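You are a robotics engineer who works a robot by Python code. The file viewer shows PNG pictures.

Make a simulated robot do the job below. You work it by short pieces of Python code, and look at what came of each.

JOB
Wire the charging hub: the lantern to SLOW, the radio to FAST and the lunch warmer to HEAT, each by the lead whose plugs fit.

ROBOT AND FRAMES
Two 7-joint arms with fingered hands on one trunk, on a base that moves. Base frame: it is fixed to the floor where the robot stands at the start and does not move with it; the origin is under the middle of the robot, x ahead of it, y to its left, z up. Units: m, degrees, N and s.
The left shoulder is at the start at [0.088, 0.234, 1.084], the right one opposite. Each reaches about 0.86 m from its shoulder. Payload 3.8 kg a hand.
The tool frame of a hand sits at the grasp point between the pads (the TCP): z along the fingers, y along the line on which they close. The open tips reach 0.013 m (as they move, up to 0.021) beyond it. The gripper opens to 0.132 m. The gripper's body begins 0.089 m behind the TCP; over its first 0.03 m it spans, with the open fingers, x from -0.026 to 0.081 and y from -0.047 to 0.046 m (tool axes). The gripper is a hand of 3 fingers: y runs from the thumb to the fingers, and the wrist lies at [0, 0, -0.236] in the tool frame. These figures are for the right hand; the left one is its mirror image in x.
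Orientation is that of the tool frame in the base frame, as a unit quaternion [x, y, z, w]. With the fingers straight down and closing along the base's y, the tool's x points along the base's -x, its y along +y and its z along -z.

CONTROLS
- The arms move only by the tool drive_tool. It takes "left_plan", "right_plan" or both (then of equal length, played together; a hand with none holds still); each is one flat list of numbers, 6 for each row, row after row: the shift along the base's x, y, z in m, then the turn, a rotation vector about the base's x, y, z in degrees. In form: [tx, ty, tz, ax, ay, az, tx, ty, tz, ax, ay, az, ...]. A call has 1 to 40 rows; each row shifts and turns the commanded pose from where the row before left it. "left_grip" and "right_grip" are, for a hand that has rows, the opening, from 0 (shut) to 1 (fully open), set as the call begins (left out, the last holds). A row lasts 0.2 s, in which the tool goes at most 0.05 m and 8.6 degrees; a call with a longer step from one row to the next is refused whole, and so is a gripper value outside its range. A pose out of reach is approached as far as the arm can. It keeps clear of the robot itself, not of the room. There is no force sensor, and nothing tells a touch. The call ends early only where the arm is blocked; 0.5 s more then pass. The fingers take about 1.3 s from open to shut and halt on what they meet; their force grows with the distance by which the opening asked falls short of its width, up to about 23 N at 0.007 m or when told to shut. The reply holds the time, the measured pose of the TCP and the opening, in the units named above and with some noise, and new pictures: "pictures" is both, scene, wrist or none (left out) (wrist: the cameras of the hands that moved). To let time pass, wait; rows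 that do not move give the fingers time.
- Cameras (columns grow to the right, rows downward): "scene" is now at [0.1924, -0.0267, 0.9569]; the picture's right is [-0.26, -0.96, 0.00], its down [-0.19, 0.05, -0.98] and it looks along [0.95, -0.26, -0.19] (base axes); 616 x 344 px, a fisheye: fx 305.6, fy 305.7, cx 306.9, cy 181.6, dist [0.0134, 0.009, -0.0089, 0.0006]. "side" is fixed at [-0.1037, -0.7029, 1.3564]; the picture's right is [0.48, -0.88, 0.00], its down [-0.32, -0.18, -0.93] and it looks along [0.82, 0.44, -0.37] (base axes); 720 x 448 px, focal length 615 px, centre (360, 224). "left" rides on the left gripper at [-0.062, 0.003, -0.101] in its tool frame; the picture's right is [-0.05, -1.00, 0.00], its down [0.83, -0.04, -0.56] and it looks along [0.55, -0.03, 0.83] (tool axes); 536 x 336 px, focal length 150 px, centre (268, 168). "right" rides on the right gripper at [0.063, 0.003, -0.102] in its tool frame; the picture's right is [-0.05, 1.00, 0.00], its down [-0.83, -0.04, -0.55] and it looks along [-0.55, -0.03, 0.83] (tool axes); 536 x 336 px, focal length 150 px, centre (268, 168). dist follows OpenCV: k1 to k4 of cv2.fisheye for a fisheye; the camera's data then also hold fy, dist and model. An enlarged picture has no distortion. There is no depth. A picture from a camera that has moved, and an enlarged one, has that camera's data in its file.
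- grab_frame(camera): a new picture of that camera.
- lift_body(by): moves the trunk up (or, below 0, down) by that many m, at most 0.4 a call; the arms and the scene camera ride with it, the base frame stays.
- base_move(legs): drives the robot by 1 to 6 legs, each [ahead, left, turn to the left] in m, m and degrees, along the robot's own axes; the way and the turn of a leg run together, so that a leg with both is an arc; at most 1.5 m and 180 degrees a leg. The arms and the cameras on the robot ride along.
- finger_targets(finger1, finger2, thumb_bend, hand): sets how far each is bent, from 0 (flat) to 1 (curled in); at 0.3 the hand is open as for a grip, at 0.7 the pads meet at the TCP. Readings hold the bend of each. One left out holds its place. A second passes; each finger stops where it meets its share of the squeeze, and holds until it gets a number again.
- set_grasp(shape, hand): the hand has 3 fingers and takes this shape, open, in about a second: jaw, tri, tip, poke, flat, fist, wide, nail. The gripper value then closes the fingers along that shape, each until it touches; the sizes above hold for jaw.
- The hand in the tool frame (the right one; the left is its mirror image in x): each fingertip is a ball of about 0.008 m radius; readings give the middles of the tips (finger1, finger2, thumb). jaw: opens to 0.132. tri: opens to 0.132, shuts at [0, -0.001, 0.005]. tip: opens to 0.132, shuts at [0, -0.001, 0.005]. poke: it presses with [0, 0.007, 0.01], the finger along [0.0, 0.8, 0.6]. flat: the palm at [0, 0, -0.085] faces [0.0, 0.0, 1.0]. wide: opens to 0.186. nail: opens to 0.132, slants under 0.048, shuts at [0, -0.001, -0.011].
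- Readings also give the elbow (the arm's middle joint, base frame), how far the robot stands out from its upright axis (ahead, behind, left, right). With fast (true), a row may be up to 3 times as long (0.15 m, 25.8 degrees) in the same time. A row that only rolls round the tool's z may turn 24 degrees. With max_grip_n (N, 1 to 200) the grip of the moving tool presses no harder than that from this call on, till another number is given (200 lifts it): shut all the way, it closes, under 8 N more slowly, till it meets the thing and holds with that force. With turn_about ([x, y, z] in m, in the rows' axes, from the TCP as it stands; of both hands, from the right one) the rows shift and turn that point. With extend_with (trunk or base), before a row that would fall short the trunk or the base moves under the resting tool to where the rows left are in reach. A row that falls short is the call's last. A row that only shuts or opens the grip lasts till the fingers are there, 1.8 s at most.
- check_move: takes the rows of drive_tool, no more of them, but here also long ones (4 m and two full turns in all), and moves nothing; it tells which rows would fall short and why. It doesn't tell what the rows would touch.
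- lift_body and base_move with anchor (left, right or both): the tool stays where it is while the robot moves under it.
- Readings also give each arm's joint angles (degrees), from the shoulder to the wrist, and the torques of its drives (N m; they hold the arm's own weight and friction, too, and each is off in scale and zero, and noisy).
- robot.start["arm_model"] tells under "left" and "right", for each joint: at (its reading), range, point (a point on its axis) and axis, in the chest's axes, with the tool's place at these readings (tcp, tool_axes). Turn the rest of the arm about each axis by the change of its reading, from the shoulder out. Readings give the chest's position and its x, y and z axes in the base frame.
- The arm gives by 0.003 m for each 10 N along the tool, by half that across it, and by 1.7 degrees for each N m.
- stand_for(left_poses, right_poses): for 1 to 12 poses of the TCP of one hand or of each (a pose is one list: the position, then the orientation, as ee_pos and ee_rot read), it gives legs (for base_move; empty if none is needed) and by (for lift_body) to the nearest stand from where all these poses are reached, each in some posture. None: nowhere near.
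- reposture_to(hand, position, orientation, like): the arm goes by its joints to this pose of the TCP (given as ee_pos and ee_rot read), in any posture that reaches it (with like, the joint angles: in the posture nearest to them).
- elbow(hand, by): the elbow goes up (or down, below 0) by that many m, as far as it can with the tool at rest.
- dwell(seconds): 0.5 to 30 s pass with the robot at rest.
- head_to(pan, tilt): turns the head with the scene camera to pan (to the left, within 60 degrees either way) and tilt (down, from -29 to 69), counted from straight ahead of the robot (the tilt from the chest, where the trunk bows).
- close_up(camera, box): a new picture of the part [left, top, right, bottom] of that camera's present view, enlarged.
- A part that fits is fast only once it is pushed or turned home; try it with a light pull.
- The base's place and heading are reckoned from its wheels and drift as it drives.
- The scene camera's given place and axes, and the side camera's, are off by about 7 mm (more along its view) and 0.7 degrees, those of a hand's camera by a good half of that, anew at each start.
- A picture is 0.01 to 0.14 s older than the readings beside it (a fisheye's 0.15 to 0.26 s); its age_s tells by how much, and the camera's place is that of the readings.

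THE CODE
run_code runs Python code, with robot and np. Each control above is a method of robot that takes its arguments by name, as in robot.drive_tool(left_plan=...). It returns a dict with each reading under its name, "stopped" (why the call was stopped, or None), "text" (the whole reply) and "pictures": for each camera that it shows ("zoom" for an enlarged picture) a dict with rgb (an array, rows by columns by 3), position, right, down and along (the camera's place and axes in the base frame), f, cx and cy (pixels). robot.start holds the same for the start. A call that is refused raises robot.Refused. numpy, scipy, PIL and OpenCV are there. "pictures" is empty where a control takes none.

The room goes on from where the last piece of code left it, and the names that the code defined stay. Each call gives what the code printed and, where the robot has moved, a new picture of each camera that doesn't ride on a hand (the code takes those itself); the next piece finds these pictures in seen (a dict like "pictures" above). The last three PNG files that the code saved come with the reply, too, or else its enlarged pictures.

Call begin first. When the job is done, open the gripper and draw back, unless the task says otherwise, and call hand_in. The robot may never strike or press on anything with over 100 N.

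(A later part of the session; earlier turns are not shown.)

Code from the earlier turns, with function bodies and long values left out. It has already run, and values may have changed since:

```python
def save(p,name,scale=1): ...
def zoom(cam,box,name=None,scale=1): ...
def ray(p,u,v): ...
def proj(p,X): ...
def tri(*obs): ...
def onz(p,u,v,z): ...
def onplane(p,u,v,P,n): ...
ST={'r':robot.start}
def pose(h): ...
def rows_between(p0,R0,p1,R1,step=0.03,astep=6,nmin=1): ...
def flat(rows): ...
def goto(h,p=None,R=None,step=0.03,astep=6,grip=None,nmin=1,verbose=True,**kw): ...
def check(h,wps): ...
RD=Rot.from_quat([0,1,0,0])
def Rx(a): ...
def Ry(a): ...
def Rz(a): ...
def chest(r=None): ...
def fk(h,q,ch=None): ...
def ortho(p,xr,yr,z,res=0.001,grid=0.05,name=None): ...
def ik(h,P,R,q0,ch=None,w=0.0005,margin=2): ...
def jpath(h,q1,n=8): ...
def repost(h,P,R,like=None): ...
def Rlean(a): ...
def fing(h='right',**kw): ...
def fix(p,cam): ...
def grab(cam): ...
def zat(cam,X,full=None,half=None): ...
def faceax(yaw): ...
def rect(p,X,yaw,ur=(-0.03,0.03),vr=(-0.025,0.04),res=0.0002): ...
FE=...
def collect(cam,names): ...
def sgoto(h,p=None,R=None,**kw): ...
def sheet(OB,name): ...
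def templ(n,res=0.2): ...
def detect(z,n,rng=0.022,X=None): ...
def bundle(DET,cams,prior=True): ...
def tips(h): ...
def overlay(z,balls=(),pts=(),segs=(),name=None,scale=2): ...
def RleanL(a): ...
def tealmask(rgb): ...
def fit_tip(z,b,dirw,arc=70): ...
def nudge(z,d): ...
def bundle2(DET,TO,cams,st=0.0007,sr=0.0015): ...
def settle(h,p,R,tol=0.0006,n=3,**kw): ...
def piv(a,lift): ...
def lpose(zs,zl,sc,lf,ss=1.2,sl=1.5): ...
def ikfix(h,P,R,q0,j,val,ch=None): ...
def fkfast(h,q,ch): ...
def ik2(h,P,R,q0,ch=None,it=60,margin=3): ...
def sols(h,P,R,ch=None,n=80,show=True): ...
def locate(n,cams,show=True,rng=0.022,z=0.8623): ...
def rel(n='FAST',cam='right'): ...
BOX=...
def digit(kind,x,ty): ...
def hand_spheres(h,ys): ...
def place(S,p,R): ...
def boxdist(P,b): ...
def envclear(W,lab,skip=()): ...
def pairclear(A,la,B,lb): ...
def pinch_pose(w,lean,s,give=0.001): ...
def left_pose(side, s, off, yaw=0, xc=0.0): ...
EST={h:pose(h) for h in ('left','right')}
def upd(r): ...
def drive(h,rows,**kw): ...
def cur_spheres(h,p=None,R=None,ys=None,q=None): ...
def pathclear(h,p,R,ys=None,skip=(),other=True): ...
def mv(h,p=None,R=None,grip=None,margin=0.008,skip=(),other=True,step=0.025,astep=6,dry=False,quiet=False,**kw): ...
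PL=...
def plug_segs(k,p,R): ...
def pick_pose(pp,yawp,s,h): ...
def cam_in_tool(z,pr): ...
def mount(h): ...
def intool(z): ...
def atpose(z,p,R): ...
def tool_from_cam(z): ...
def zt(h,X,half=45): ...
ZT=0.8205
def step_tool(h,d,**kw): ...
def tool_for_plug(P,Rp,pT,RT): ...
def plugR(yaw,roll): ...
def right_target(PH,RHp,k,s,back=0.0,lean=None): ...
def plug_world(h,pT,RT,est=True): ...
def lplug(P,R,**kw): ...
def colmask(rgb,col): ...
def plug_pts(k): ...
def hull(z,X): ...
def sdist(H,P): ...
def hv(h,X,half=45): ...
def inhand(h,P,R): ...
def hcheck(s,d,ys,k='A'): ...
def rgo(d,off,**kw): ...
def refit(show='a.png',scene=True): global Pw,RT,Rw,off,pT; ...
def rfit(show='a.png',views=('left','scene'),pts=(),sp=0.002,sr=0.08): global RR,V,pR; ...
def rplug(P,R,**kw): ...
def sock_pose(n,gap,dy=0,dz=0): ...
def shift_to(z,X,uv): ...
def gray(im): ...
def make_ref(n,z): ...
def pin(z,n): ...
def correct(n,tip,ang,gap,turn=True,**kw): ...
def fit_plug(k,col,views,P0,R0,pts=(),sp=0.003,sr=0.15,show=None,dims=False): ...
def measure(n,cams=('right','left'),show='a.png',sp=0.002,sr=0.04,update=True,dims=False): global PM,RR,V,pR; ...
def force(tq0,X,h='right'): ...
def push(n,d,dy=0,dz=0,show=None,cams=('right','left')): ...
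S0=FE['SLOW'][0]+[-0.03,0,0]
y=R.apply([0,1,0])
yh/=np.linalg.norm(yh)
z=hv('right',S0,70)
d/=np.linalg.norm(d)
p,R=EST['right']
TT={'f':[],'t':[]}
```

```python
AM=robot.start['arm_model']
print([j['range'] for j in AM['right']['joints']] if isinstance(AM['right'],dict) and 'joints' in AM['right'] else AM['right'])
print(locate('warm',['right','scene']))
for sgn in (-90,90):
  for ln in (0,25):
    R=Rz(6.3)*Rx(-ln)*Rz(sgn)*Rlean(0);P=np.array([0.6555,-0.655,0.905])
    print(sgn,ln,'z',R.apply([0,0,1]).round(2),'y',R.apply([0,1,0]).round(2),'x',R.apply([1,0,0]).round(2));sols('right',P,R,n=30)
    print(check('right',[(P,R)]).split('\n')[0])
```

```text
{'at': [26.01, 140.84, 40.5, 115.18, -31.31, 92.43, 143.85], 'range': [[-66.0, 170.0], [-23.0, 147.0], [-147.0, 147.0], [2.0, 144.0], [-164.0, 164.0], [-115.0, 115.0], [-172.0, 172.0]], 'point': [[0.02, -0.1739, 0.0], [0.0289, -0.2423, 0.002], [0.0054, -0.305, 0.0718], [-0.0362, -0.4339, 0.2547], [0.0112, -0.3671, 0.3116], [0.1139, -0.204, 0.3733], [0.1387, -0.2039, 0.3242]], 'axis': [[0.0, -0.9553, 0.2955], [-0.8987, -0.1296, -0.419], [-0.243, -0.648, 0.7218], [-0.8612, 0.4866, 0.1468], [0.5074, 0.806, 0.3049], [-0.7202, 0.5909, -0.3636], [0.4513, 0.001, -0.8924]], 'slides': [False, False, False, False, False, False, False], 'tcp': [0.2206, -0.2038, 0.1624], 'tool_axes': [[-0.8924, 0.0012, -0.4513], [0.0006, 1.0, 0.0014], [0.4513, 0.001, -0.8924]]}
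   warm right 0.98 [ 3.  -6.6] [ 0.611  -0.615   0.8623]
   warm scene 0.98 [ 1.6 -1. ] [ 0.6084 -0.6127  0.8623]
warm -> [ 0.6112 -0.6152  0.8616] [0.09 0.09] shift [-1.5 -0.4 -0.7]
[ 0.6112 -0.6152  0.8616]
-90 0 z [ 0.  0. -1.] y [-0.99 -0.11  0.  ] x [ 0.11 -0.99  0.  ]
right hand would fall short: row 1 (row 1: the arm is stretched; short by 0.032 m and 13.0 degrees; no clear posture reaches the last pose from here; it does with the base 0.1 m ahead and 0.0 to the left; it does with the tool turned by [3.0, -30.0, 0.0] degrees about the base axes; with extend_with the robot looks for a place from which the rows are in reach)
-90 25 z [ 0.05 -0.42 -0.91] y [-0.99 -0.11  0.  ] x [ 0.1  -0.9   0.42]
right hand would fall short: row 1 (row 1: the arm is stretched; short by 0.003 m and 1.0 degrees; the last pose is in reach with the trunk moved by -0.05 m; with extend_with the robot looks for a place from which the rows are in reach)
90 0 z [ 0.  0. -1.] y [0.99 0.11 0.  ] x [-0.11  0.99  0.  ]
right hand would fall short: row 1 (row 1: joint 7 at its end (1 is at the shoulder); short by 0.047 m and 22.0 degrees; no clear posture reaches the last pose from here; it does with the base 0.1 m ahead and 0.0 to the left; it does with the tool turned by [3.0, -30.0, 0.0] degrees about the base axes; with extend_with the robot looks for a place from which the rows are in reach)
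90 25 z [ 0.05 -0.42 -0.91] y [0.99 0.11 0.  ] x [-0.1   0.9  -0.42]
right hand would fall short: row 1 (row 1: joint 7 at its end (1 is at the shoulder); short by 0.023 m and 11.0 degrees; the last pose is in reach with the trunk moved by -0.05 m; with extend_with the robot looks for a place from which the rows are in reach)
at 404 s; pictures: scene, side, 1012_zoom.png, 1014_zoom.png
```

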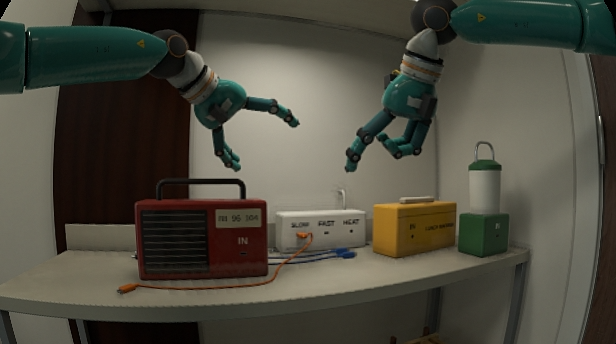

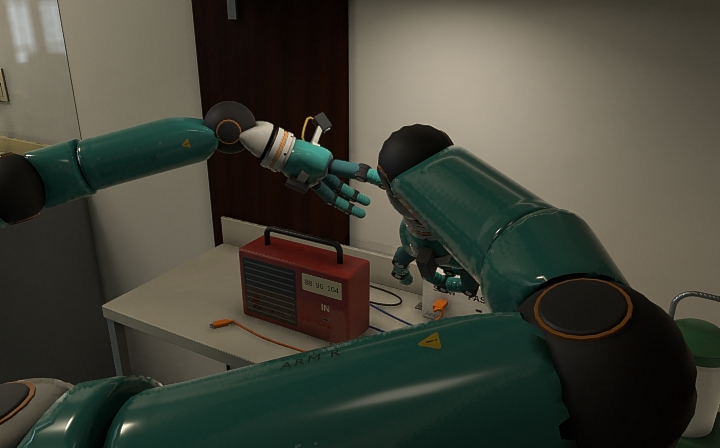

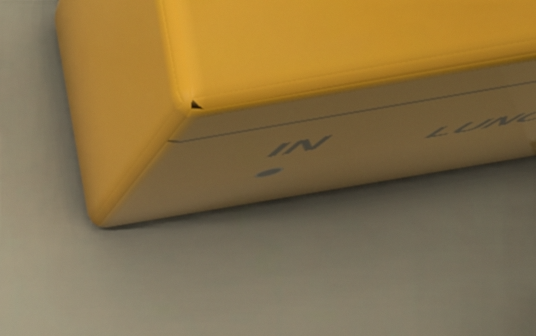

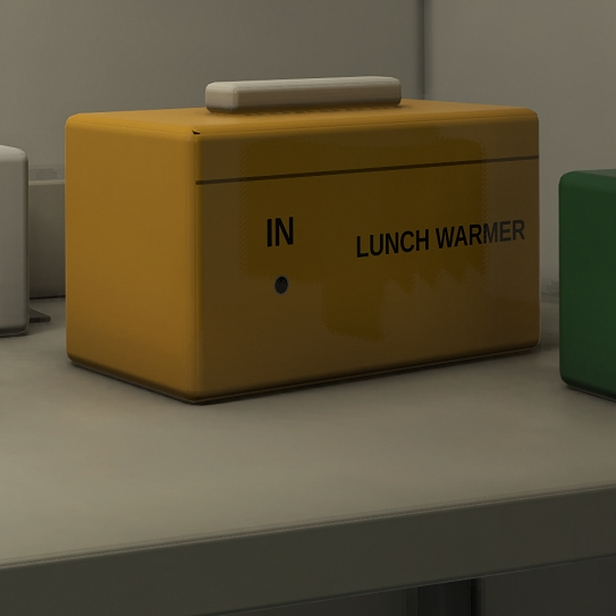

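```python
FE['warm'][0]=np.array([0.6112,-0.6152,0.8618])
fing(finger1=0.55,finger2=0.55,thumb_bend=0.55);fing(finger1=0.55,finger2=0.55,thumb_bend=0.55)
mv('left',[0.52,-0.16,1.08],Rz(-30)*RleanL(30),grip=0.3)
r=upd(robot.head_to(pan=-10,tilt=45))
save(fix(r['pictures']['scene'],'scene'),'a.png',2)
print(r['text'])
```

```text
right bend [0.74, 0.74, 0.35] tips [[11.8, 8.1, -8.9], [-12.2, 7.5, -7.9], [0.4, -42.0, 5.7]]
right bend [0.56, 0.56, 0.55] tips [[12.6, 31.9, 4.4], [-12.1, 31.1, 4.8], [1.3, -33.9, 4.2]]
left [ 0.518  -0.1602  1.0807] err [-2.  -0.2  0.7] [-0.1 -0.2 -0. ] open 0.0385 q [130, 56, -68, 97, -90, 82, -46] {}
time: 410.7
left_ee_pos: [0.518, -0.1602, 1.0808]
left_ee_rot: [0.25, 0.932, -0.067, 0.252]
left_opening: 0.0385
left_shape: jaw
left_bend: [0.58, 0.58, 0.58]
left_fingertips: [[-0.0118, 0.0274, 0.0063], [0.0117, 0.0273, 0.0049], [0.0001, -0.0284, 0.0035]]
left_joint angles: [129.8, 55.5, -67.5, 97.5, -89.5, 82.2, -46.0]
left_joint torques: [16.0, 1.72, 4.79, -1.94, -0.23, -0.39, -0.14]
left_elbow: [0.3163, 0.1721, 1.2043]
right_ee_pos: [0.5382, -0.5011, 0.9984]
right_ee_rot: [0.954, -0.001, 0.3, -0.001]
right_opening: 0.0531
right_shape: fingers
right_bend: [0.55, 0.55, 0.55]
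right_fingertips: [[0.0118, 0.0324, 0.0061], [-0.0126, 0.033, 0.0057], [0.0013, -0.0339, 0.0042]]
right_joint angles: [118.4, 94.3, -78.4, 112.7, -98.6, 68.2, -39.8]
right_joint torques: [11.2, 2.68, 6.13, -1.61, -0.33, -0.31, 0.07]
right_elbow: [0.1759, -0.692, 1.1758]
trunk travel left (down, up): [-0.375, 0.106]
robot x, y, heading: [-0.0477, -0.1789, 0.1]
stands out: [0.616, 0.28, 0.415, 0.586]
chest position: [-0.0118, -0.1812, 1.0775]
chest axes: [[0.8947, -0.0005, -0.4468], [0.0005, 1.0, 0.0], [0.4468, -0.0002, 0.8947]]
head pan, tilt: [-10.0, 44.9]
at 411 s; pictures: scene, side, a.png
```

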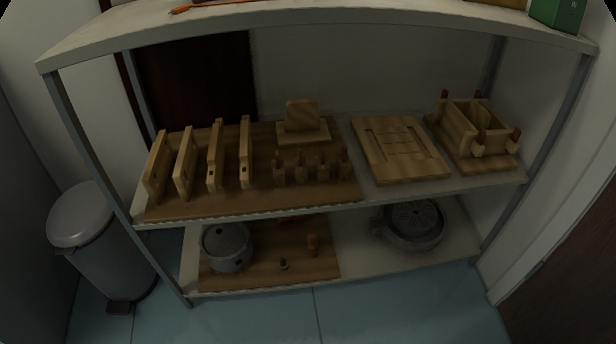

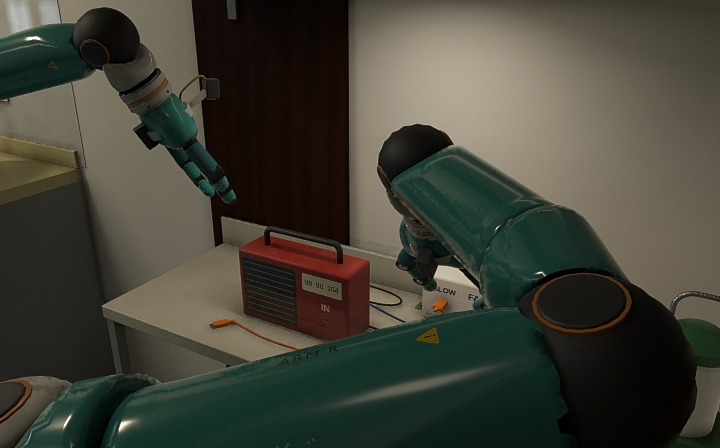

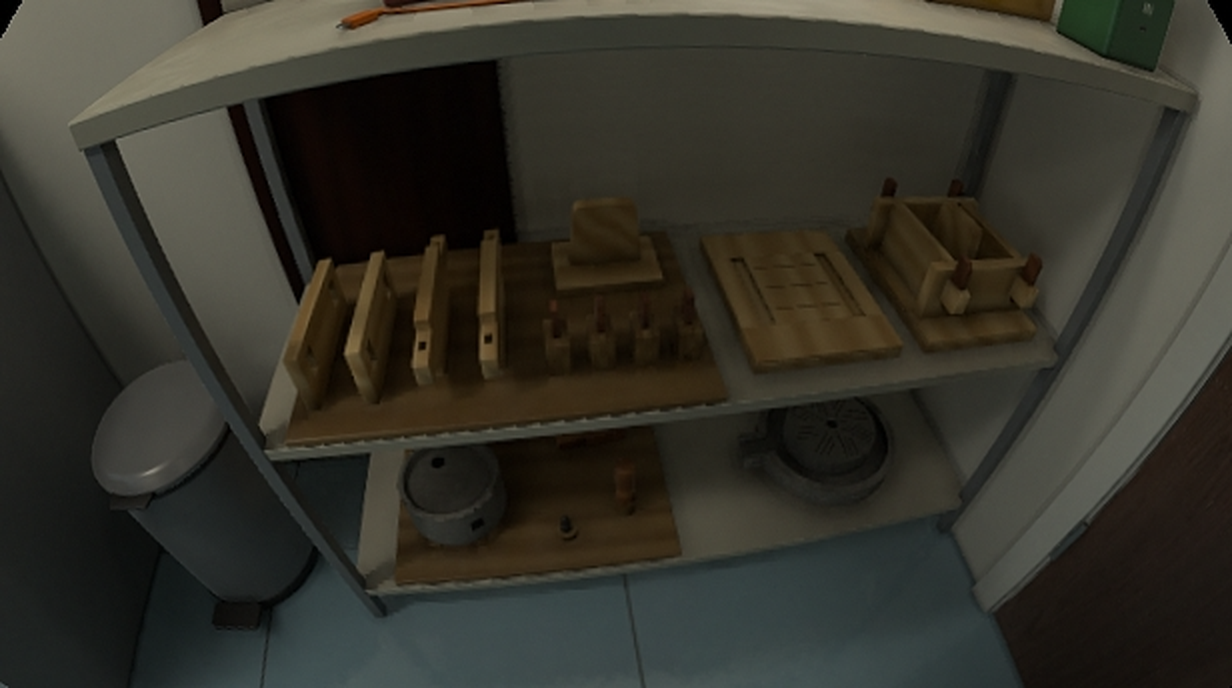

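```python
def chb(x,y,dz=0):
    c,C=chest();b=ST['r']['robot x, y, heading'];return c+[x-b[0],y-b[1],dz],C
for b in [(0.07,-0.18),(0.10,-0.25)]:
    print('BASE',b)
    for nm,h,P,R in [('warm -90','right',[0.6555,-0.655,0.905],Rz(6.3)*Rx(-15)*Rz(-90)*Rlean(0)),
                     ('warm2 -90','right',[0.66,-0.72,0.905],Rz(-2)*Rx(-15)*Rz(-90)*Rlean(0)),
                     ('B1 r','right',[0.69,-0.50,0.83],Rz(-6)*Ry(-28)*Rz(-90)*Rlean(0)),
                     ('B2 l','left',[0.663,-0.498,0.835],Rz(-96)*RD),
                     ('K1 l','left',[0.742,-0.095,0.835],Rz(85)*RD),
                     ('mid l','left',[0.60,-0.45,0.835],Rz(-60)*RD)]:
        print(nm);sols(h,P,R,ch=chb(*b),n=25)
```

```text
BASE (0.07, -0.18)
warm -90
   [  97.   15.   60.   74.  -61. -110.  120.] elbow [ 0.46 -0.41  0.99]
   [106.  11.  74.  75. 105. 101. -64.] elbow [ 0.47 -0.38  1.02]
   [  83.   70.  -31.   74. -119.  111.    7.] elbow [ 0.37 -0.66  1.05]
   [114.   9.  88.  75. -86. -91. 115.] elbow [ 0.47 -0.36  1.06]
   [  95.   77.  -56.   74.   76. -100. -169.] elbow [ 0.36 -0.67  1.1 ]
   [-50. 144.  63.  61. -75.  80.   6.] elbow [ 0.35 -0.62  1.18]
   [139.  19. 130.  74.  53.  62. -56.] elbow [ 0.45 -0.38  1.2 ]
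   [ 138.   77. -128.   74.  -74.   75.   11.] elbow [ 0.36 -0.63  1.21]
warm2 -90
   [  98.   26.   61.   60.  -57. -107.  130.] elbow [ 0.46 -0.47  1.01]
   [106.  23.  77.  60. 105.  98. -54.] elbow [ 0.47 -0.45  1.04]
   [  87.   71.  -35.   59. -121.  107.    2.] elbow [ 0.37 -0.65  1.06]
   [113.  22.  90.  60. -88. -90. 125.] elbow [ 0.48 -0.43  1.08]
   [133.  29. 127.  60.  52.  68. -48.] elbow [ 0.46 -0.44  1.18]
   [ 133.   76. -127.   60.  -70.   77.    5.] elbow [ 0.37 -0.63  1.19]
B1 r
   [  67.    8.   30.  101.   -8. -110.  169.] elbow [ 0.37 -0.42  0.84]
   [  61.   26.   12.  101.   15. -109. -169.] elbow [ 0.36 -0.51  0.84]
   [  59.   34.    5.  101. -155.  106.   20.] elbow [ 0.35 -0.55  0.86]
   [ 89. -13.  66. 102. -40. -97. 138.] elbow [ 0.4  -0.28  0.92]
   [ 93. -14.  71. 102. 137.  94. -45.] elbow [ 0.4  -0.27  0.93]
   [  71.   69.  -36.  101.   57.  -80. -131.] elbow [ 0.34 -0.67  1.  ]
   [  90.   79.  -67.  102.   66.  -65. -122.] elbow [ 0.35 -0.67  1.08]
   [ -47.  144.   54.   92.   85.  -41. -120.] elbow [ 0.35 -0.62  1.18]
   [-47. 144.  54.  92. -95.  41.  60.] elbow [ 0.35 -0.62  1.18]
   [144.   3. 144. 101. 106.  45. -75.] elbow [ 0.43 -0.28  1.19]
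   [ 140.   73. -137.  102. -101.   36.   69.] elbow [ 0.37 -0.62  1.21]
B2 l
K1 l
   [ 101.    8.    7.   36.    6. -108. -169.] elbow [ 0.46 -0.02  1.01]
   [106.  -2.  47.  36. 144. 104.  -2.] elbow [ 0.45 -0.06  1.02]
   [ 102.   17.  -20.   36. -144.  104.   20.] elbow [0.47 0.01 1.02]
   [118.  -7.  91.  36. 104.  93.  -9.] elbow [ 0.44 -0.09  1.06]
   [ 114.   28.  -76.   37.   91.  -88. -152.] elbow [0.48 0.04 1.08]
   [131.   0. 143.  36.  57.  78.  -7.] elbow [ 0.45 -0.08  1.12]
   [ 126.   26. -119.   36.  132.  -75. -157.] elbow [0.47 0.02 1.13]
   [ 129.   24. -131.   36.  -35.   73.   20.] elbow [0.47 0.01 1.14]
mid l
BASE (0.1, -0.25)
warm -90
   [  98.    1.   61.   90.  -70. -112.  117.] elbow [ 0.48 -0.41  0.97]
   [103.  -1.  69.  90. 104. 106. -65.] elbow [ 0.48 -0.39  1.  ]
   [115.  -4.  86.  90. -88. -93. 113.] elbow [ 0.48 -0.36  1.05]
   [  85.   72.  -39.   89. -109.  112.   23.] elbow [ 0.39 -0.73  1.06]
   [  95.   78.  -56.   89.   79. -104. -154.] elbow [ 0.39 -0.74  1.1 ]
   [ -61.  140.   88.   78.   91.  -90. -158.] elbow [ 0.37 -0.71  1.16]
   [-38. 144.  53.  79. -72.  77.  20.] elbow [ 0.37 -0.68  1.21]
   [ 141.   78. -124.   90.  -78.   77.   25.] elbow [ 0.38 -0.7   1.22]
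   [147.   8. 134.  89.  54.  57. -56.] elbow [ 0.46 -0.38  1.22]
warm2 -90
   [  97.   12.   62.   80.  -66. -111.  124.] elbow [ 0.49 -0.47  0.98]
   [103.   9.  72.  80. 105. 104. -59.] elbow [ 0.49 -0.44  1.01]
   [  82.   74.  -34.   79. -114.  112.   19.] elbow [ 0.39 -0.74  1.05]
   [117.   7.  93.  80. -92. -89. 119.] elbow [ 0.5  -0.42  1.08]
   [  89.   78.  -48.   80.   75. -105. -158.] elbow [ 0.38 -0.74  1.08]
   [ -57.  139.   78.   68.   96.  -87. -161.] elbow [ 0.37 -0.71  1.16]
   [-39. 144.  46.  68. -66.  76.  16.] elbow [ 0.37 -0.68  1.21]
   [141.  17. 130.  80.  52.  61. -50.] elbow [ 0.48 -0.43  1.21]
   [ 140.   79. -128.   80.  -75.   77.   22.] elbow [ 0.38 -0.71  1.21]
B1 r
   [  67.   -6.   28.  110.  -21. -112.  167.] elbow [ 0.38 -0.41  0.83]
   [  59.   29.   -2.  109.   21. -112. -152.] elbow [ 0.38 -0.59  0.84]
   [  59.   29.   -2.  109. -159.  112.   28.] elbow [ 0.38 -0.59  0.84]
   [ 78. -20.  48. 110. 143. 103. -30.] elbow [ 0.38 -0.33  0.88]
   [  69.   59.  -32.  110.   49.  -92. -123.] elbow [ 0.39 -0.71  0.96]
   [  87.   72.  -61.  111.   59.  -76. -112.] elbow [ 0.4  -0.73  1.05]
   [ -63.  144.   80.  101.   70.  -57. -108.] elbow [ 0.39 -0.69  1.14]
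   [ -63.  144.   80.  101. -110.   57.   72.] elbow [ 0.39 -0.69  1.14]
   [146. -13. 142. 110. 112.  49. -70.] elbow [ 0.42 -0.28  1.17]
   [ 140.   68. -131.  111. -110.   43.   86.] elbow [ 0.42 -0.67  1.22]
B2 l
K1 l
   [ 100.   -7.   54.   61.  -47. -112.  161.] elbow [ 0.46 -0.14  0.98]
   [  91.   30.  -25.   60.   47. -112. -154.] elbow [0.49 0.03 0.98]
   [  92.   32.  -29.   60. -128.  110.   27.] elbow [0.49 0.04 0.99]
   [  99.   40.  -50.   61.   71. -100. -147.] elbow [0.49 0.06 1.03]
   [ 113.  -12.   83.   61.  -71. -100.  153.] elbow [ 0.46 -0.18  1.03]
   [115. -12.  88.  61. 106.  98. -28.] elbow [ 0.46 -0.18  1.04]
   [ 110.   45.  -77.   61.   92.  -87. -145.] elbow [0.49 0.07 1.09]
   [138.  -1. 143.  60.  61.  71. -24.] elbow [ 0.46 -0.17  1.15]
   [ 138.   -1.  144.   60. -120.  -71.  156.] elbow [ 0.46 -0.17  1.16]
   [ 135.   39. -132.   60.  -41.   63.   23.] elbow [0.49 0.02 1.19]
mid l
   [ 104.  -20.   -7.   41.   11. -110.   80.] elbow [ 0.41 -0.23  1.  ]
   [ 105.  -14.  -23.   41. -149.  108.  -93.] elbow [ 0.43 -0.21  1.01]
   [ 111.   -6.  -46.   41. -123.  101.  -86.] elbow [ 0.45 -0.2   1.03]
   [112.  -5. -50.  42.  62. -99.  95.] elbow [ 0.45 -0.19  1.04]
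   [119.  -1. -70.  42.  84. -91.  98.] elbow [ 0.46 -0.19  1.07]
   [120.  -1. -72.  42. -94.  90. -82.] elbow [ 0.46 -0.19  1.07]
   [129.   0. -95.  42. -68.  80. -84.] elbow [ 0.46 -0.19  1.11]
   [ 146.   -9. -144.   41.   -9.   66. -101.] elbow [ 0.41 -0.24  1.16]
at 411 s; pictures: none, as the robot has not moved
```

```python
def base(dx,dy=0,dth=0):
    r=upd(robot.base_move(legs=[[float(dx),float(dy),float(dth)]]))
    for h in EST: EST[h]=pose(h)
    print('base',r['robot x, y, heading'],r['stands out']);return r
upd(robot.head_to(pan=0,tilt=0))
base(0.12)
mv('left',[0.53,-0.10,0.99],Rz(0)*RleanL(5),grip=0.6)
zl=grab('left');save(zl,'a.png',2)
OC=np.array([0.53,-0.11,0.826])
save(hv('left',OC,45),'b.png',1.5); save(zat('scene',OC,half=40),'c.png',1)
```

```text
base [0.0707, -0.1796, -0.2] [0.617, 0.28, 0.415, 0.586]
left [ 0.5274 -0.1008  0.9908] err [-2.6 -0.8  0.8] [-0.1 -0.2 -0. ] open 0.0782 q [126, 59, -72, 110, -75, 95, -10] {}
at 416 s; pictures: scene, side, a.png, b.png, c.png
```

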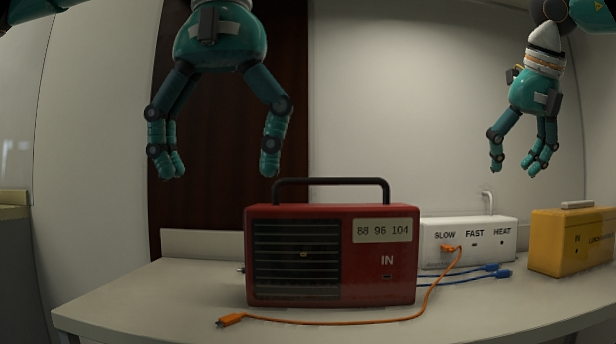

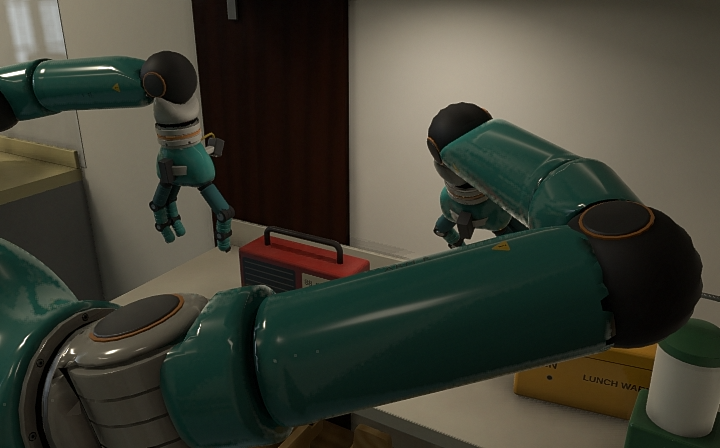

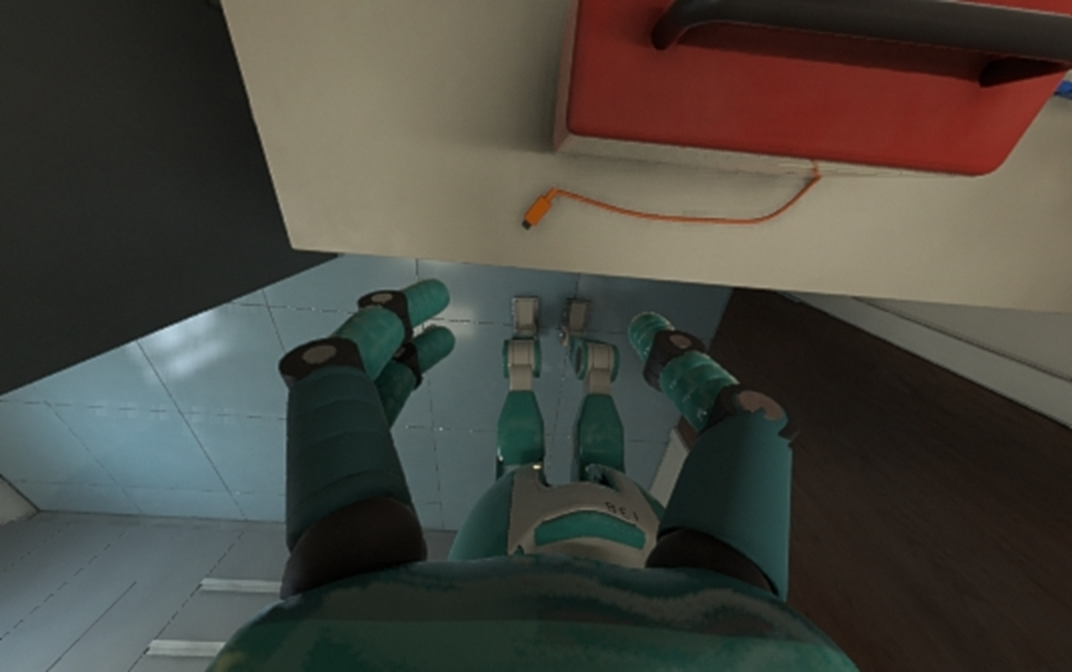

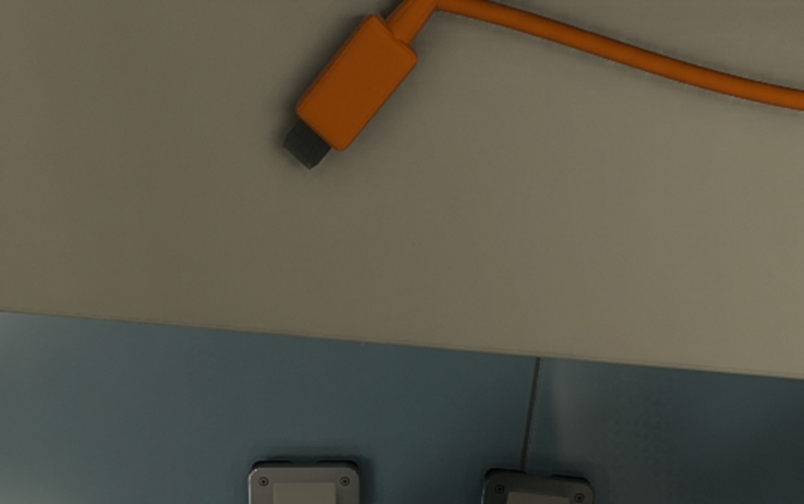

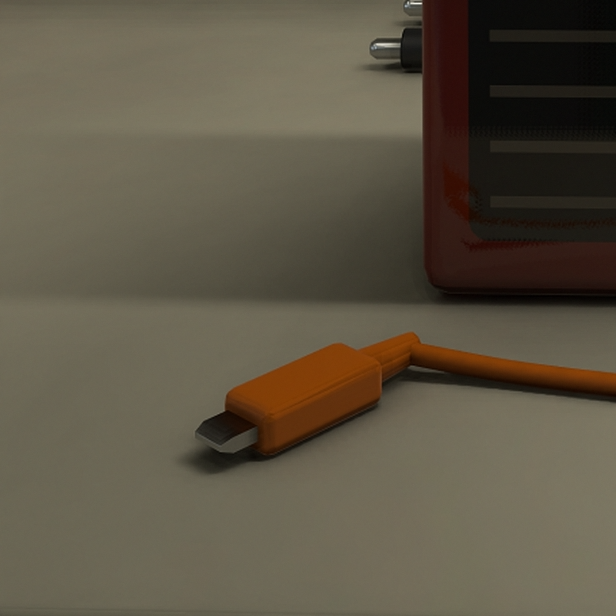

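```python
KP='C';COL='orange'
z=hv('left',OC,45)
a=onz(z,321/1.5,133/1.5,ZT+0.007);b=onz(z,394/1.5,35/1.5,ZT+0.007);yw=np.degrees(np.arctan2(*(a-b)[[1,0]]));print(a,b,yw,np.linalg.norm(a-b))
P0=np.array([a[0],a[1],ZT+0.0038]);c=P0+Rz(yw).apply([-0.01,0,0])
Pw,Rw,off=fit_plug('C','orange',[(hv('left',c,45),0.0008),(zat('scene',c,half=26),0.0012)],P0,plugR(yw,0),show='a.png',sp=0.002,sr=0.08)
print(Pw,Rw.as_euler('ZYX',degrees=True),np.array(off)*1000)
yw=Rw.as_euler('ZYX',degrees=True)[0]
Pt,Rt=pick_pose(Pw,yw,-0.0115,0.009)
print(Pt);sols('left',Pt,Rt,n=20)
mv('left',Pt+[0,0,0.10],Rt,grip=0.25,dry=True)
```

```text
[ 0.5524 -0.0919  0.8275] [ 0.5707 -0.105   0.8275] 144.2767321181495 0.022502630325693062
[ 0.552  -0.0915  0.8244] [141.542    0.1159   1.2915] [[-0.3879 -0.3243 -0.4403]
 [ 1.0029  0.5903  0.9653]]
[ 0.5611 -0.0986  0.8342]
   [  87.   40.  -43.  103.   72. -112.  -57.] elbow [0.44 0.16 0.97]
   [ 140.   49. -119.  103.  -66.   56.  120.] elbow [0.44 0.13 1.23]
NOT MOVED left {'radio': (3, 'th', 0.6)} every row is in reach
at 416 s; pictures: scene, side, a.png
```

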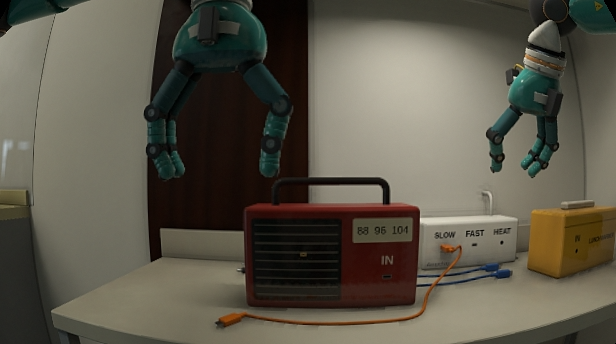

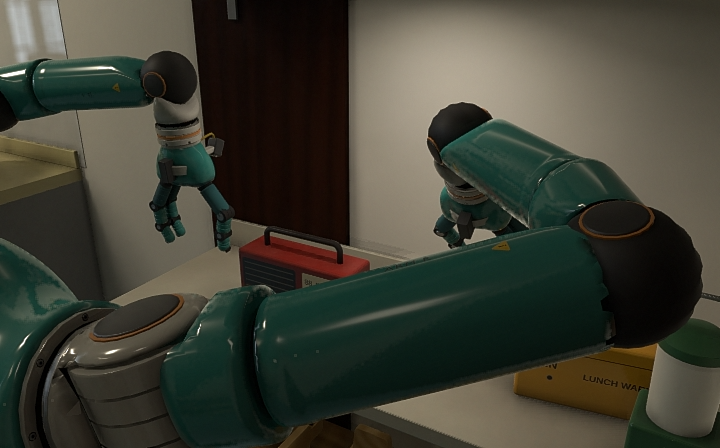

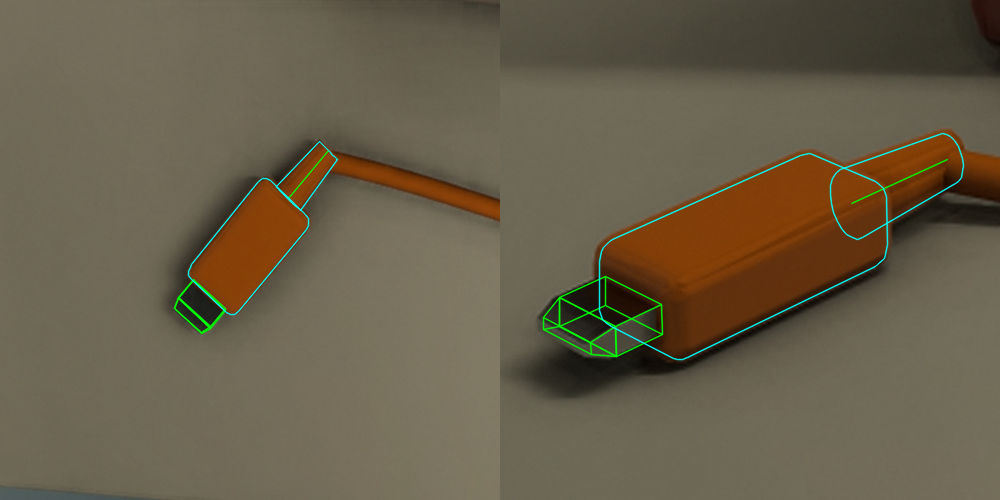

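```python
def pinch_tool(h,P,yaw,s,zc,w,lean,f='finger1',cam='tip',tilt=0):
    """two-finger pinch from above on a plug with body front P and tip yaw; lean>0: hand leans over the tip side"""
    m=1 if h=='right' else -1;fx=0.012*m*(1 if f=='finger1' else -1)
    a=np.degrees(np.arcsin(fx/(w+0.015)))
    R0=RD if (h=='left')==(cam=='tip') else Rz(180)*RD
    R=Rz(yaw)*Rx(tilt)*Ry(lean)*R0*Rz(a);C=np.array([*(np.array(P)+Rz(yaw).apply([s,0,0]))[:2],ZT+zc])
    return C-R.apply([fx/2,0,0.0047]),R
Pt,Rt=pinch_tool('left',Pw,yw,-0.010,0.0092,0.0123,18)
print(Pt,Rt.apply([0,0,1]),Rt.apply([-0.012,0.0245,0]))
mv('left',[0.53,-0.08,1.0],grip=0.22)
mv('left',Pt+[-0.015,0.012,0.15],Rt)
mv('left',Pt+[0,0,0.025],Rt)
print(pathclear('left',Pt,Rt))
def seeplug(h,name='a.png',P=None,R=None,k=None,half=45):
    P=Pw if P is None else P;R=Rw if R is None else R
    p,Rh=EST[h];T=p+Rh.apply(np.array(ST['r'][h+'_fingertips']));c=P+R.apply([-0.01,0,0])
    return overlay(hv(h,c,half),T,segs=plug_segs(k or KP,P,R),name=name,scale=1.5)
seeplug('left');save(zat('scene',Pw,half=40),'b.png')
```

```text
[ 0.5644 -0.0979  0.8358] [ 0.242  -0.1922 -0.9511] [-0.017  -0.0214 -0.    ]
left [ 0.5288 -0.0794  1.003 ] err [-1.2  0.6  3. ] [-0.4 -0.2 -0.1] open 0.0511 q [128, 63, -72, 110, -73, 95, -12] {}
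left [ 0.5508 -0.0856  0.9865] err [1.4 0.3 0.7] [-0.1 -0.2  0.1] open 0.0285 q [132, 71, -83, 118, -78, 74, 154] {}
left [ 0.5655 -0.099   0.8609] err [ 1.1 -1.1  0.1] [-0.1 -0.2 -0. ] open 0.0285 q [120, 64, -91, 118, -96, 62, 161] {'table': (25, 'th', 1.0), 'radio': (23, 'f2', 1.0)}
{'table': (np.float64(-0.00018809192905832814), 'th', np.float64(1.0)), 'upstand': (np.float64(0.2324192861277043), 'f2', np.float64(0.0)), 'wall': (np.float64(0.2446140847042313), 'cam', np.float64(0.0)), 'radio': (np.float64(0.022256649426861702), 'f2', np.float64(0.0)), 'rhandle': (np.float64(0.056787338931385274), 'f2', np.float64(0.0)), 'hub': (np.float64(0.2949230743527873), 'f2', np.float64(0.0)), 'warm': (np.float64(0.4249231272229928), 'f2', np.float64(0.0)), 'whandle': (np.float64(0.48104849123584187), 'f2', np.float64(0.0)), 'lbase': (np.float64(0.5683714473511793), 'f2', np.float64(0.0)), 'ltop': (np.float64(0.5783086008126841), 'f2', np.float64(0.0)), 'rwall': (np.float64(0.7263002616958224), 'f2', np.float64(0.0)), 'shelf': (np.float64(0.19246612213985825), 'arm', np.float64(0.0)), 'counter': (np.float64(0.19786869432475535), 'arm', np.float64(0.0)), 'aplug': (np.float64(0.2953221018276577), 'f2', np.float64(0.5)), 'other': (np.float64(0.31888512723647944), 'f2/th', np.float64(0.0))}
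at 425 s; pictures: scene, side, a.png, b.png
```

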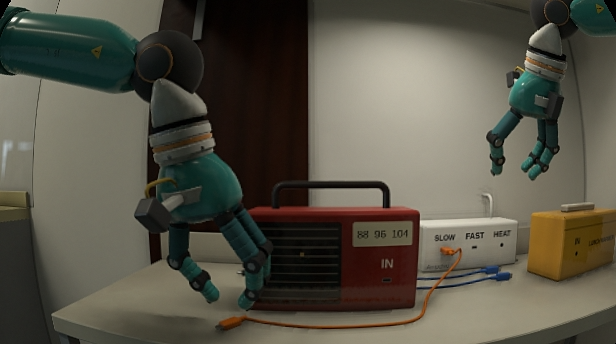

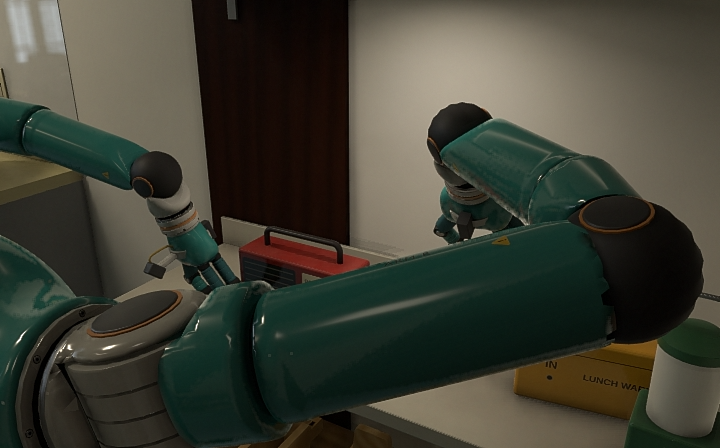

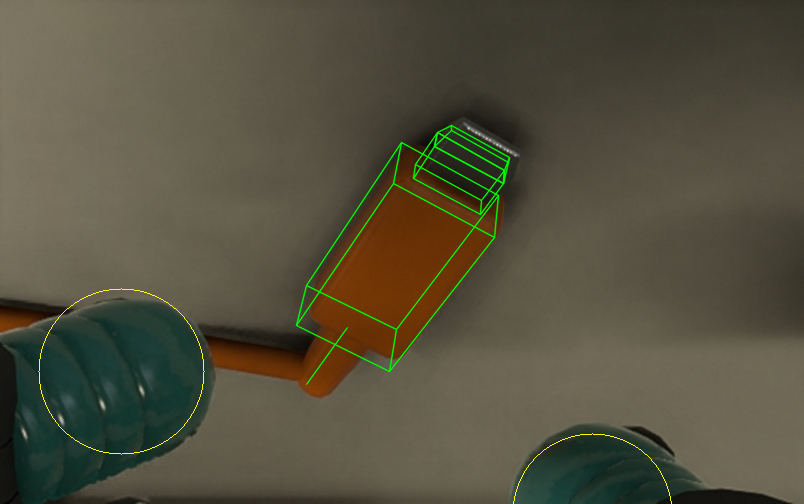

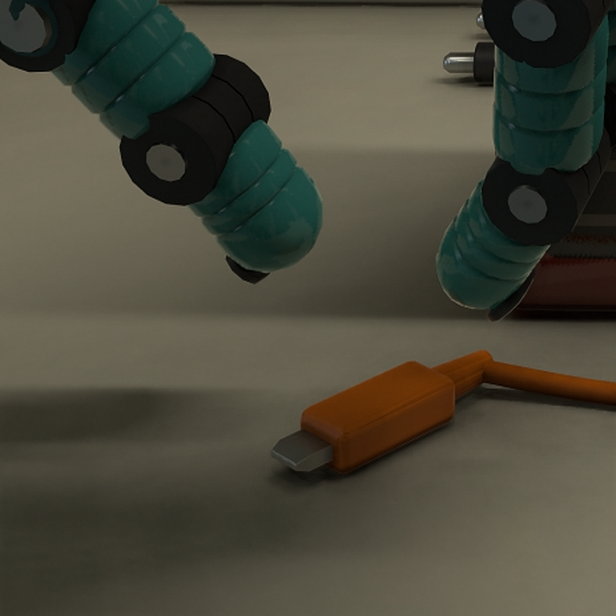

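```python
Pw=Pw+Rw.apply([0.0008,0,0]);Pt,Rt=pinch_tool('left',Pw,yw,-0.010,0.0095,0.0123,18)
mv('left',Pt+[0,0,0.006],Rt,margin=0.0,step=0.01)
tq=np.array(ST['r']['left_joint torques'])
mv('left',Pt,Rt,margin=-0.002,step=0.003)
print('force',force(tq,Pt,'left').round(1))
save(zat('scene',Pw,half=30),'b.png')
drive('left',[[0]*6]*3,left_grip=0.12,max_grip_n=12);r=drive('left',[[0]*6]*3,left_grip=0.0)
print(r['left_opening'],r['left_fingertips'])
drive('left',[[0,0,0.004,0,0,0]]*4);r=upd(robot.dwell(seconds=0.5));print(r['left_opening'],r['left_fingertips'])
save(hv('left',Pw+[0,0,0.016],45),'a.png',1.5);save(zat('scene',Pw+[0,0,0.016],half=30),'c.png')
```

```text
left [ 0.5642 -0.0978  0.8422] err [ 0.4 -0.4  0.1] [-0.1 -0.2 -0. ] open 0.0285 q [118, 64, -92, 119, -99, 61, 162] {'table': (6, 'th', 1.0), 'radio': (22, 'f2', 0.0)}
left [ 0.5646 -0.0968  0.839 ] err [0.8 0.6 2.9] [ 0.  -0.3 -0. ] open 0.0285 q [117, 64, -92, 119, -100, 60, 162] {'table': (0, 'th', 1.0), 'radio': (23, 'f2', 0.0)}
force [ 0.1 -1.1 -4.3]
0.0019 [[-0.0118, 0.0109, 0.0045], [0.0119, 0.0052, 0.0031], [-0.0003, -0.0095, 0.0036]]
0.0 [[-0.0122, 0.008, 0.0055], [0.0115, 0.004, 0.004], [0.0001, -0.0063, 0.0022]]
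at 431 s; pictures: scene, side, b.png, a.png, c.png
```

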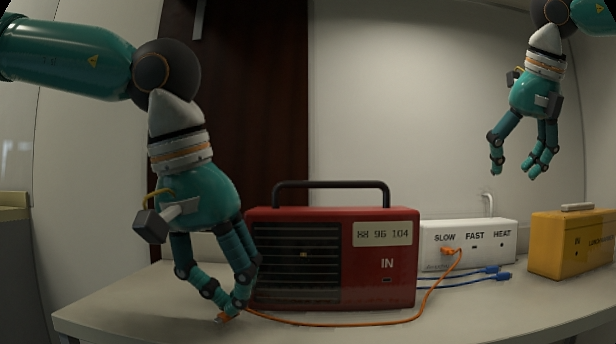

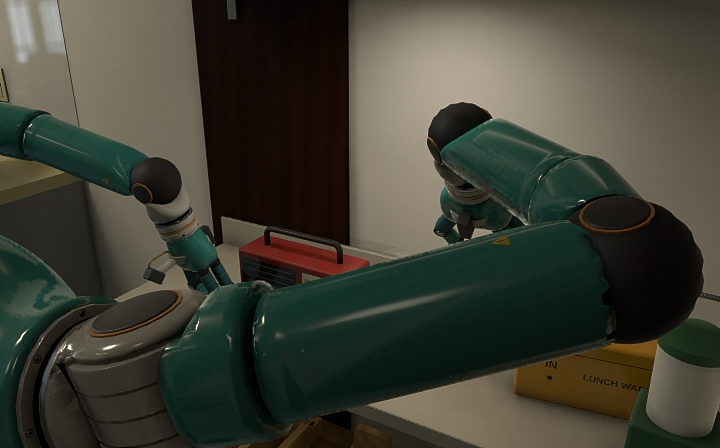

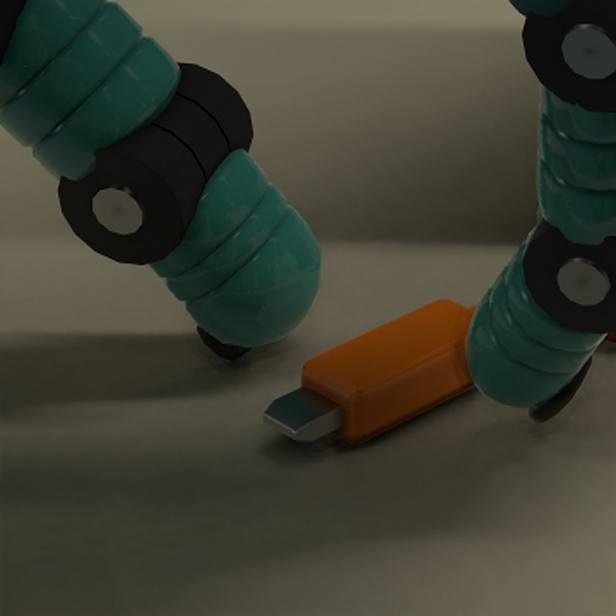

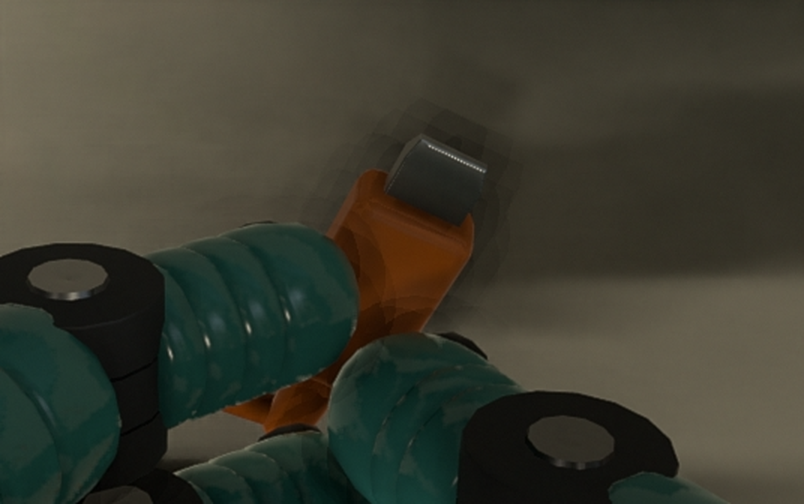

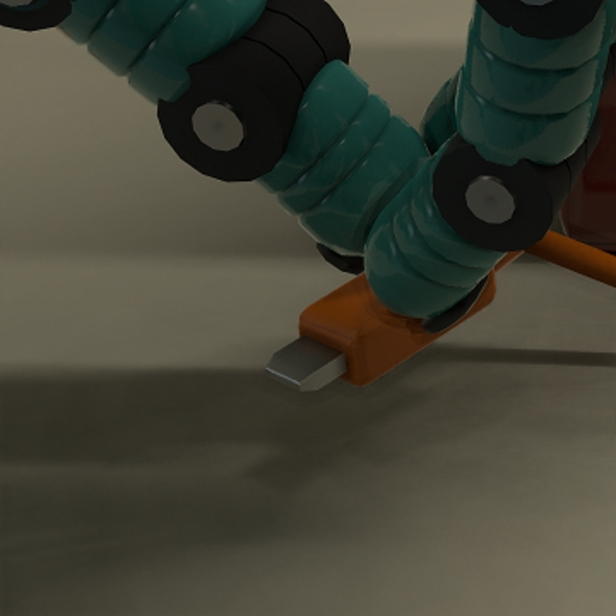

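```python
pT,RT=inhand('left',Pw+[0,0,0.013],Rw)
P_,R_=tool_for_plug([0.560,-0.048,ZT+0.012],plugR(115,0),pT,RT);mv('left',P_,R_,margin=0.002,step=0.008,astep=4)
P_,R_=tool_for_plug([0.560,-0.048,ZT+0.0045],plugR(115,0),pT,RT);mv('left',P_,R_,margin=-0.002,step=0.003)
drive('left',[[0]*6]*3,left_grip=0.22)
mv('left',EST['left'][0]+[0,0,0.04],margin=-0.002,step=0.01)
Pw,Rw=np.array([0.560,-0.048,ZT+0.0038]),plugR(115,0)
seeplug('left');save(zat('scene',Pw,half=40),'b.png')
```

```text
left [ 0.5677 -0.0585  0.8457] err [-0.2  0.3 -2.2] [0.  0.1 0.5] open 0.0 q [116, 72, -91, 116, -87, 57, 120] {'table': (12, 'f1', 1.0), 'radio': (20, 'f2', 0.0)}
left [ 0.5679 -0.059   0.8423] err [-0.  -0.2  1.9] [-0.3  0.2 -0.1] open 0.0 q [115, 72, -91, 115, -87, 57, 120] {'table': (4, 'f1', 1.0)}
left [ 0.5669 -0.0581  0.8796] err [-1.   0.8 -1.3] [-0.1 -0.  -0. ] open 0.0286 q [118, 73, -88, 116, -83, 61, 118] {'table': (6, 'th', 0.0)}
at 437 s; pictures: scene, side, a.png, b.png
```

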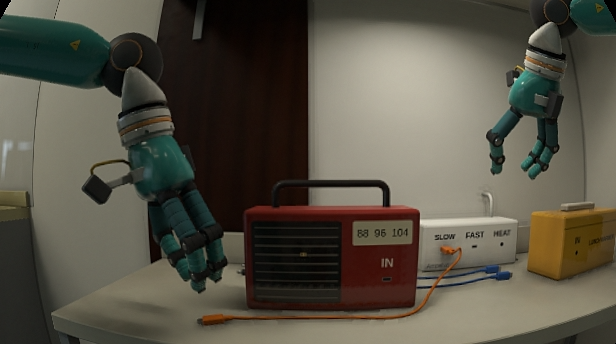

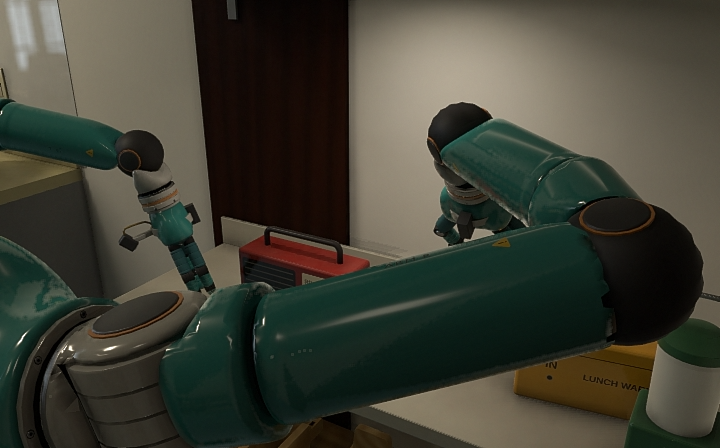

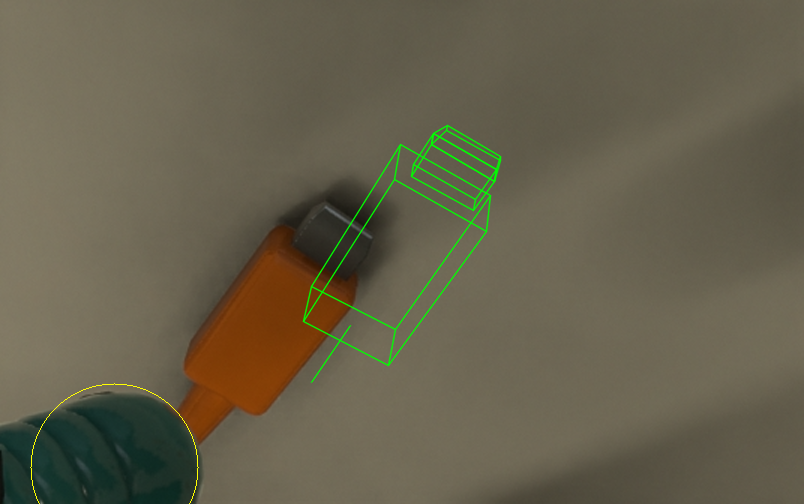

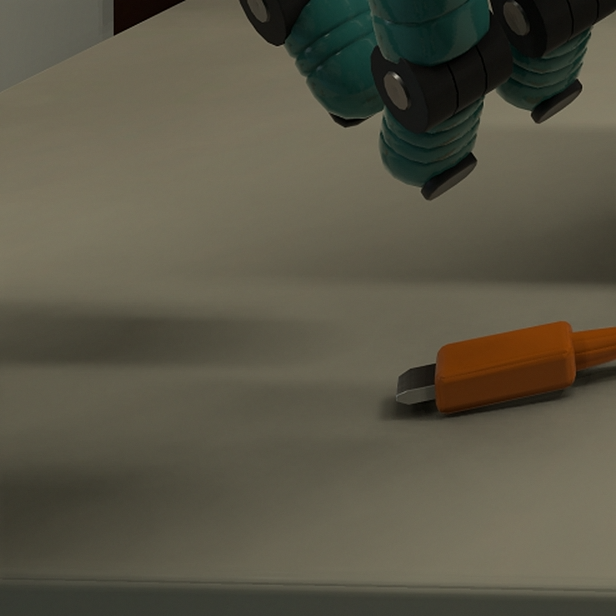

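```python
def table_plug(k,col,h,uvf,uvb,z,rolls=(0,90),show='a.png',zc=None,others=('scene',)):
    a=onz(z,*uvf,ZT+0.006);b=onz(z,*uvb,ZT+0.006);yw=np.degrees(np.arctan2(*(a-b)[[1,0]]))
    c=(a+b)/2;V=[(hv(h,c,45),0.0005)]+[((zat(o,c,half=26) if o=='scene' else hv(o,c,45)),0.0012) for o in others];out=[]
    for i,ro in enumerate(rolls):
        P0=np.array([a[0],a[1],ZT+(PL[k]['W'] if ro else PL[k]['T'])/2])
        P,R,off=fit_plug(k,col,V,P0,plugR(yw,ro),show=['a.png','b.png'][i],sp=0.003,sr=0.3)
        print(ro,P,R.as_euler('ZYX',degrees=True).round(1),(np.array(off)*1000).round(1).tolist());out.append((P,R))
    return out
z=hv('left',Pw+Rw.apply([-0.01,0,0]),45)
out=table_plug('C','orange','left',(318/1.5,262/1.5),(222/1.5,390/1.5),z)
save(zat('scene',[0.57,-0.12,0.825],half=60),'c.png',1.5)
```

```text
0 [ 0.56   -0.0668  0.8238] [108.9   3.8  -0.7] [[-0.2, -0.2, -0.1], [1.1, 1.1, 0.8]]
90 [ 0.56   -0.0662  0.8228] [108.3   6.  116.6] [[-0.2, -0.2, -0.1], [0.7, 1.5, 1.1]]
at 437 s; pictures: a.png, b.png, c.png
```

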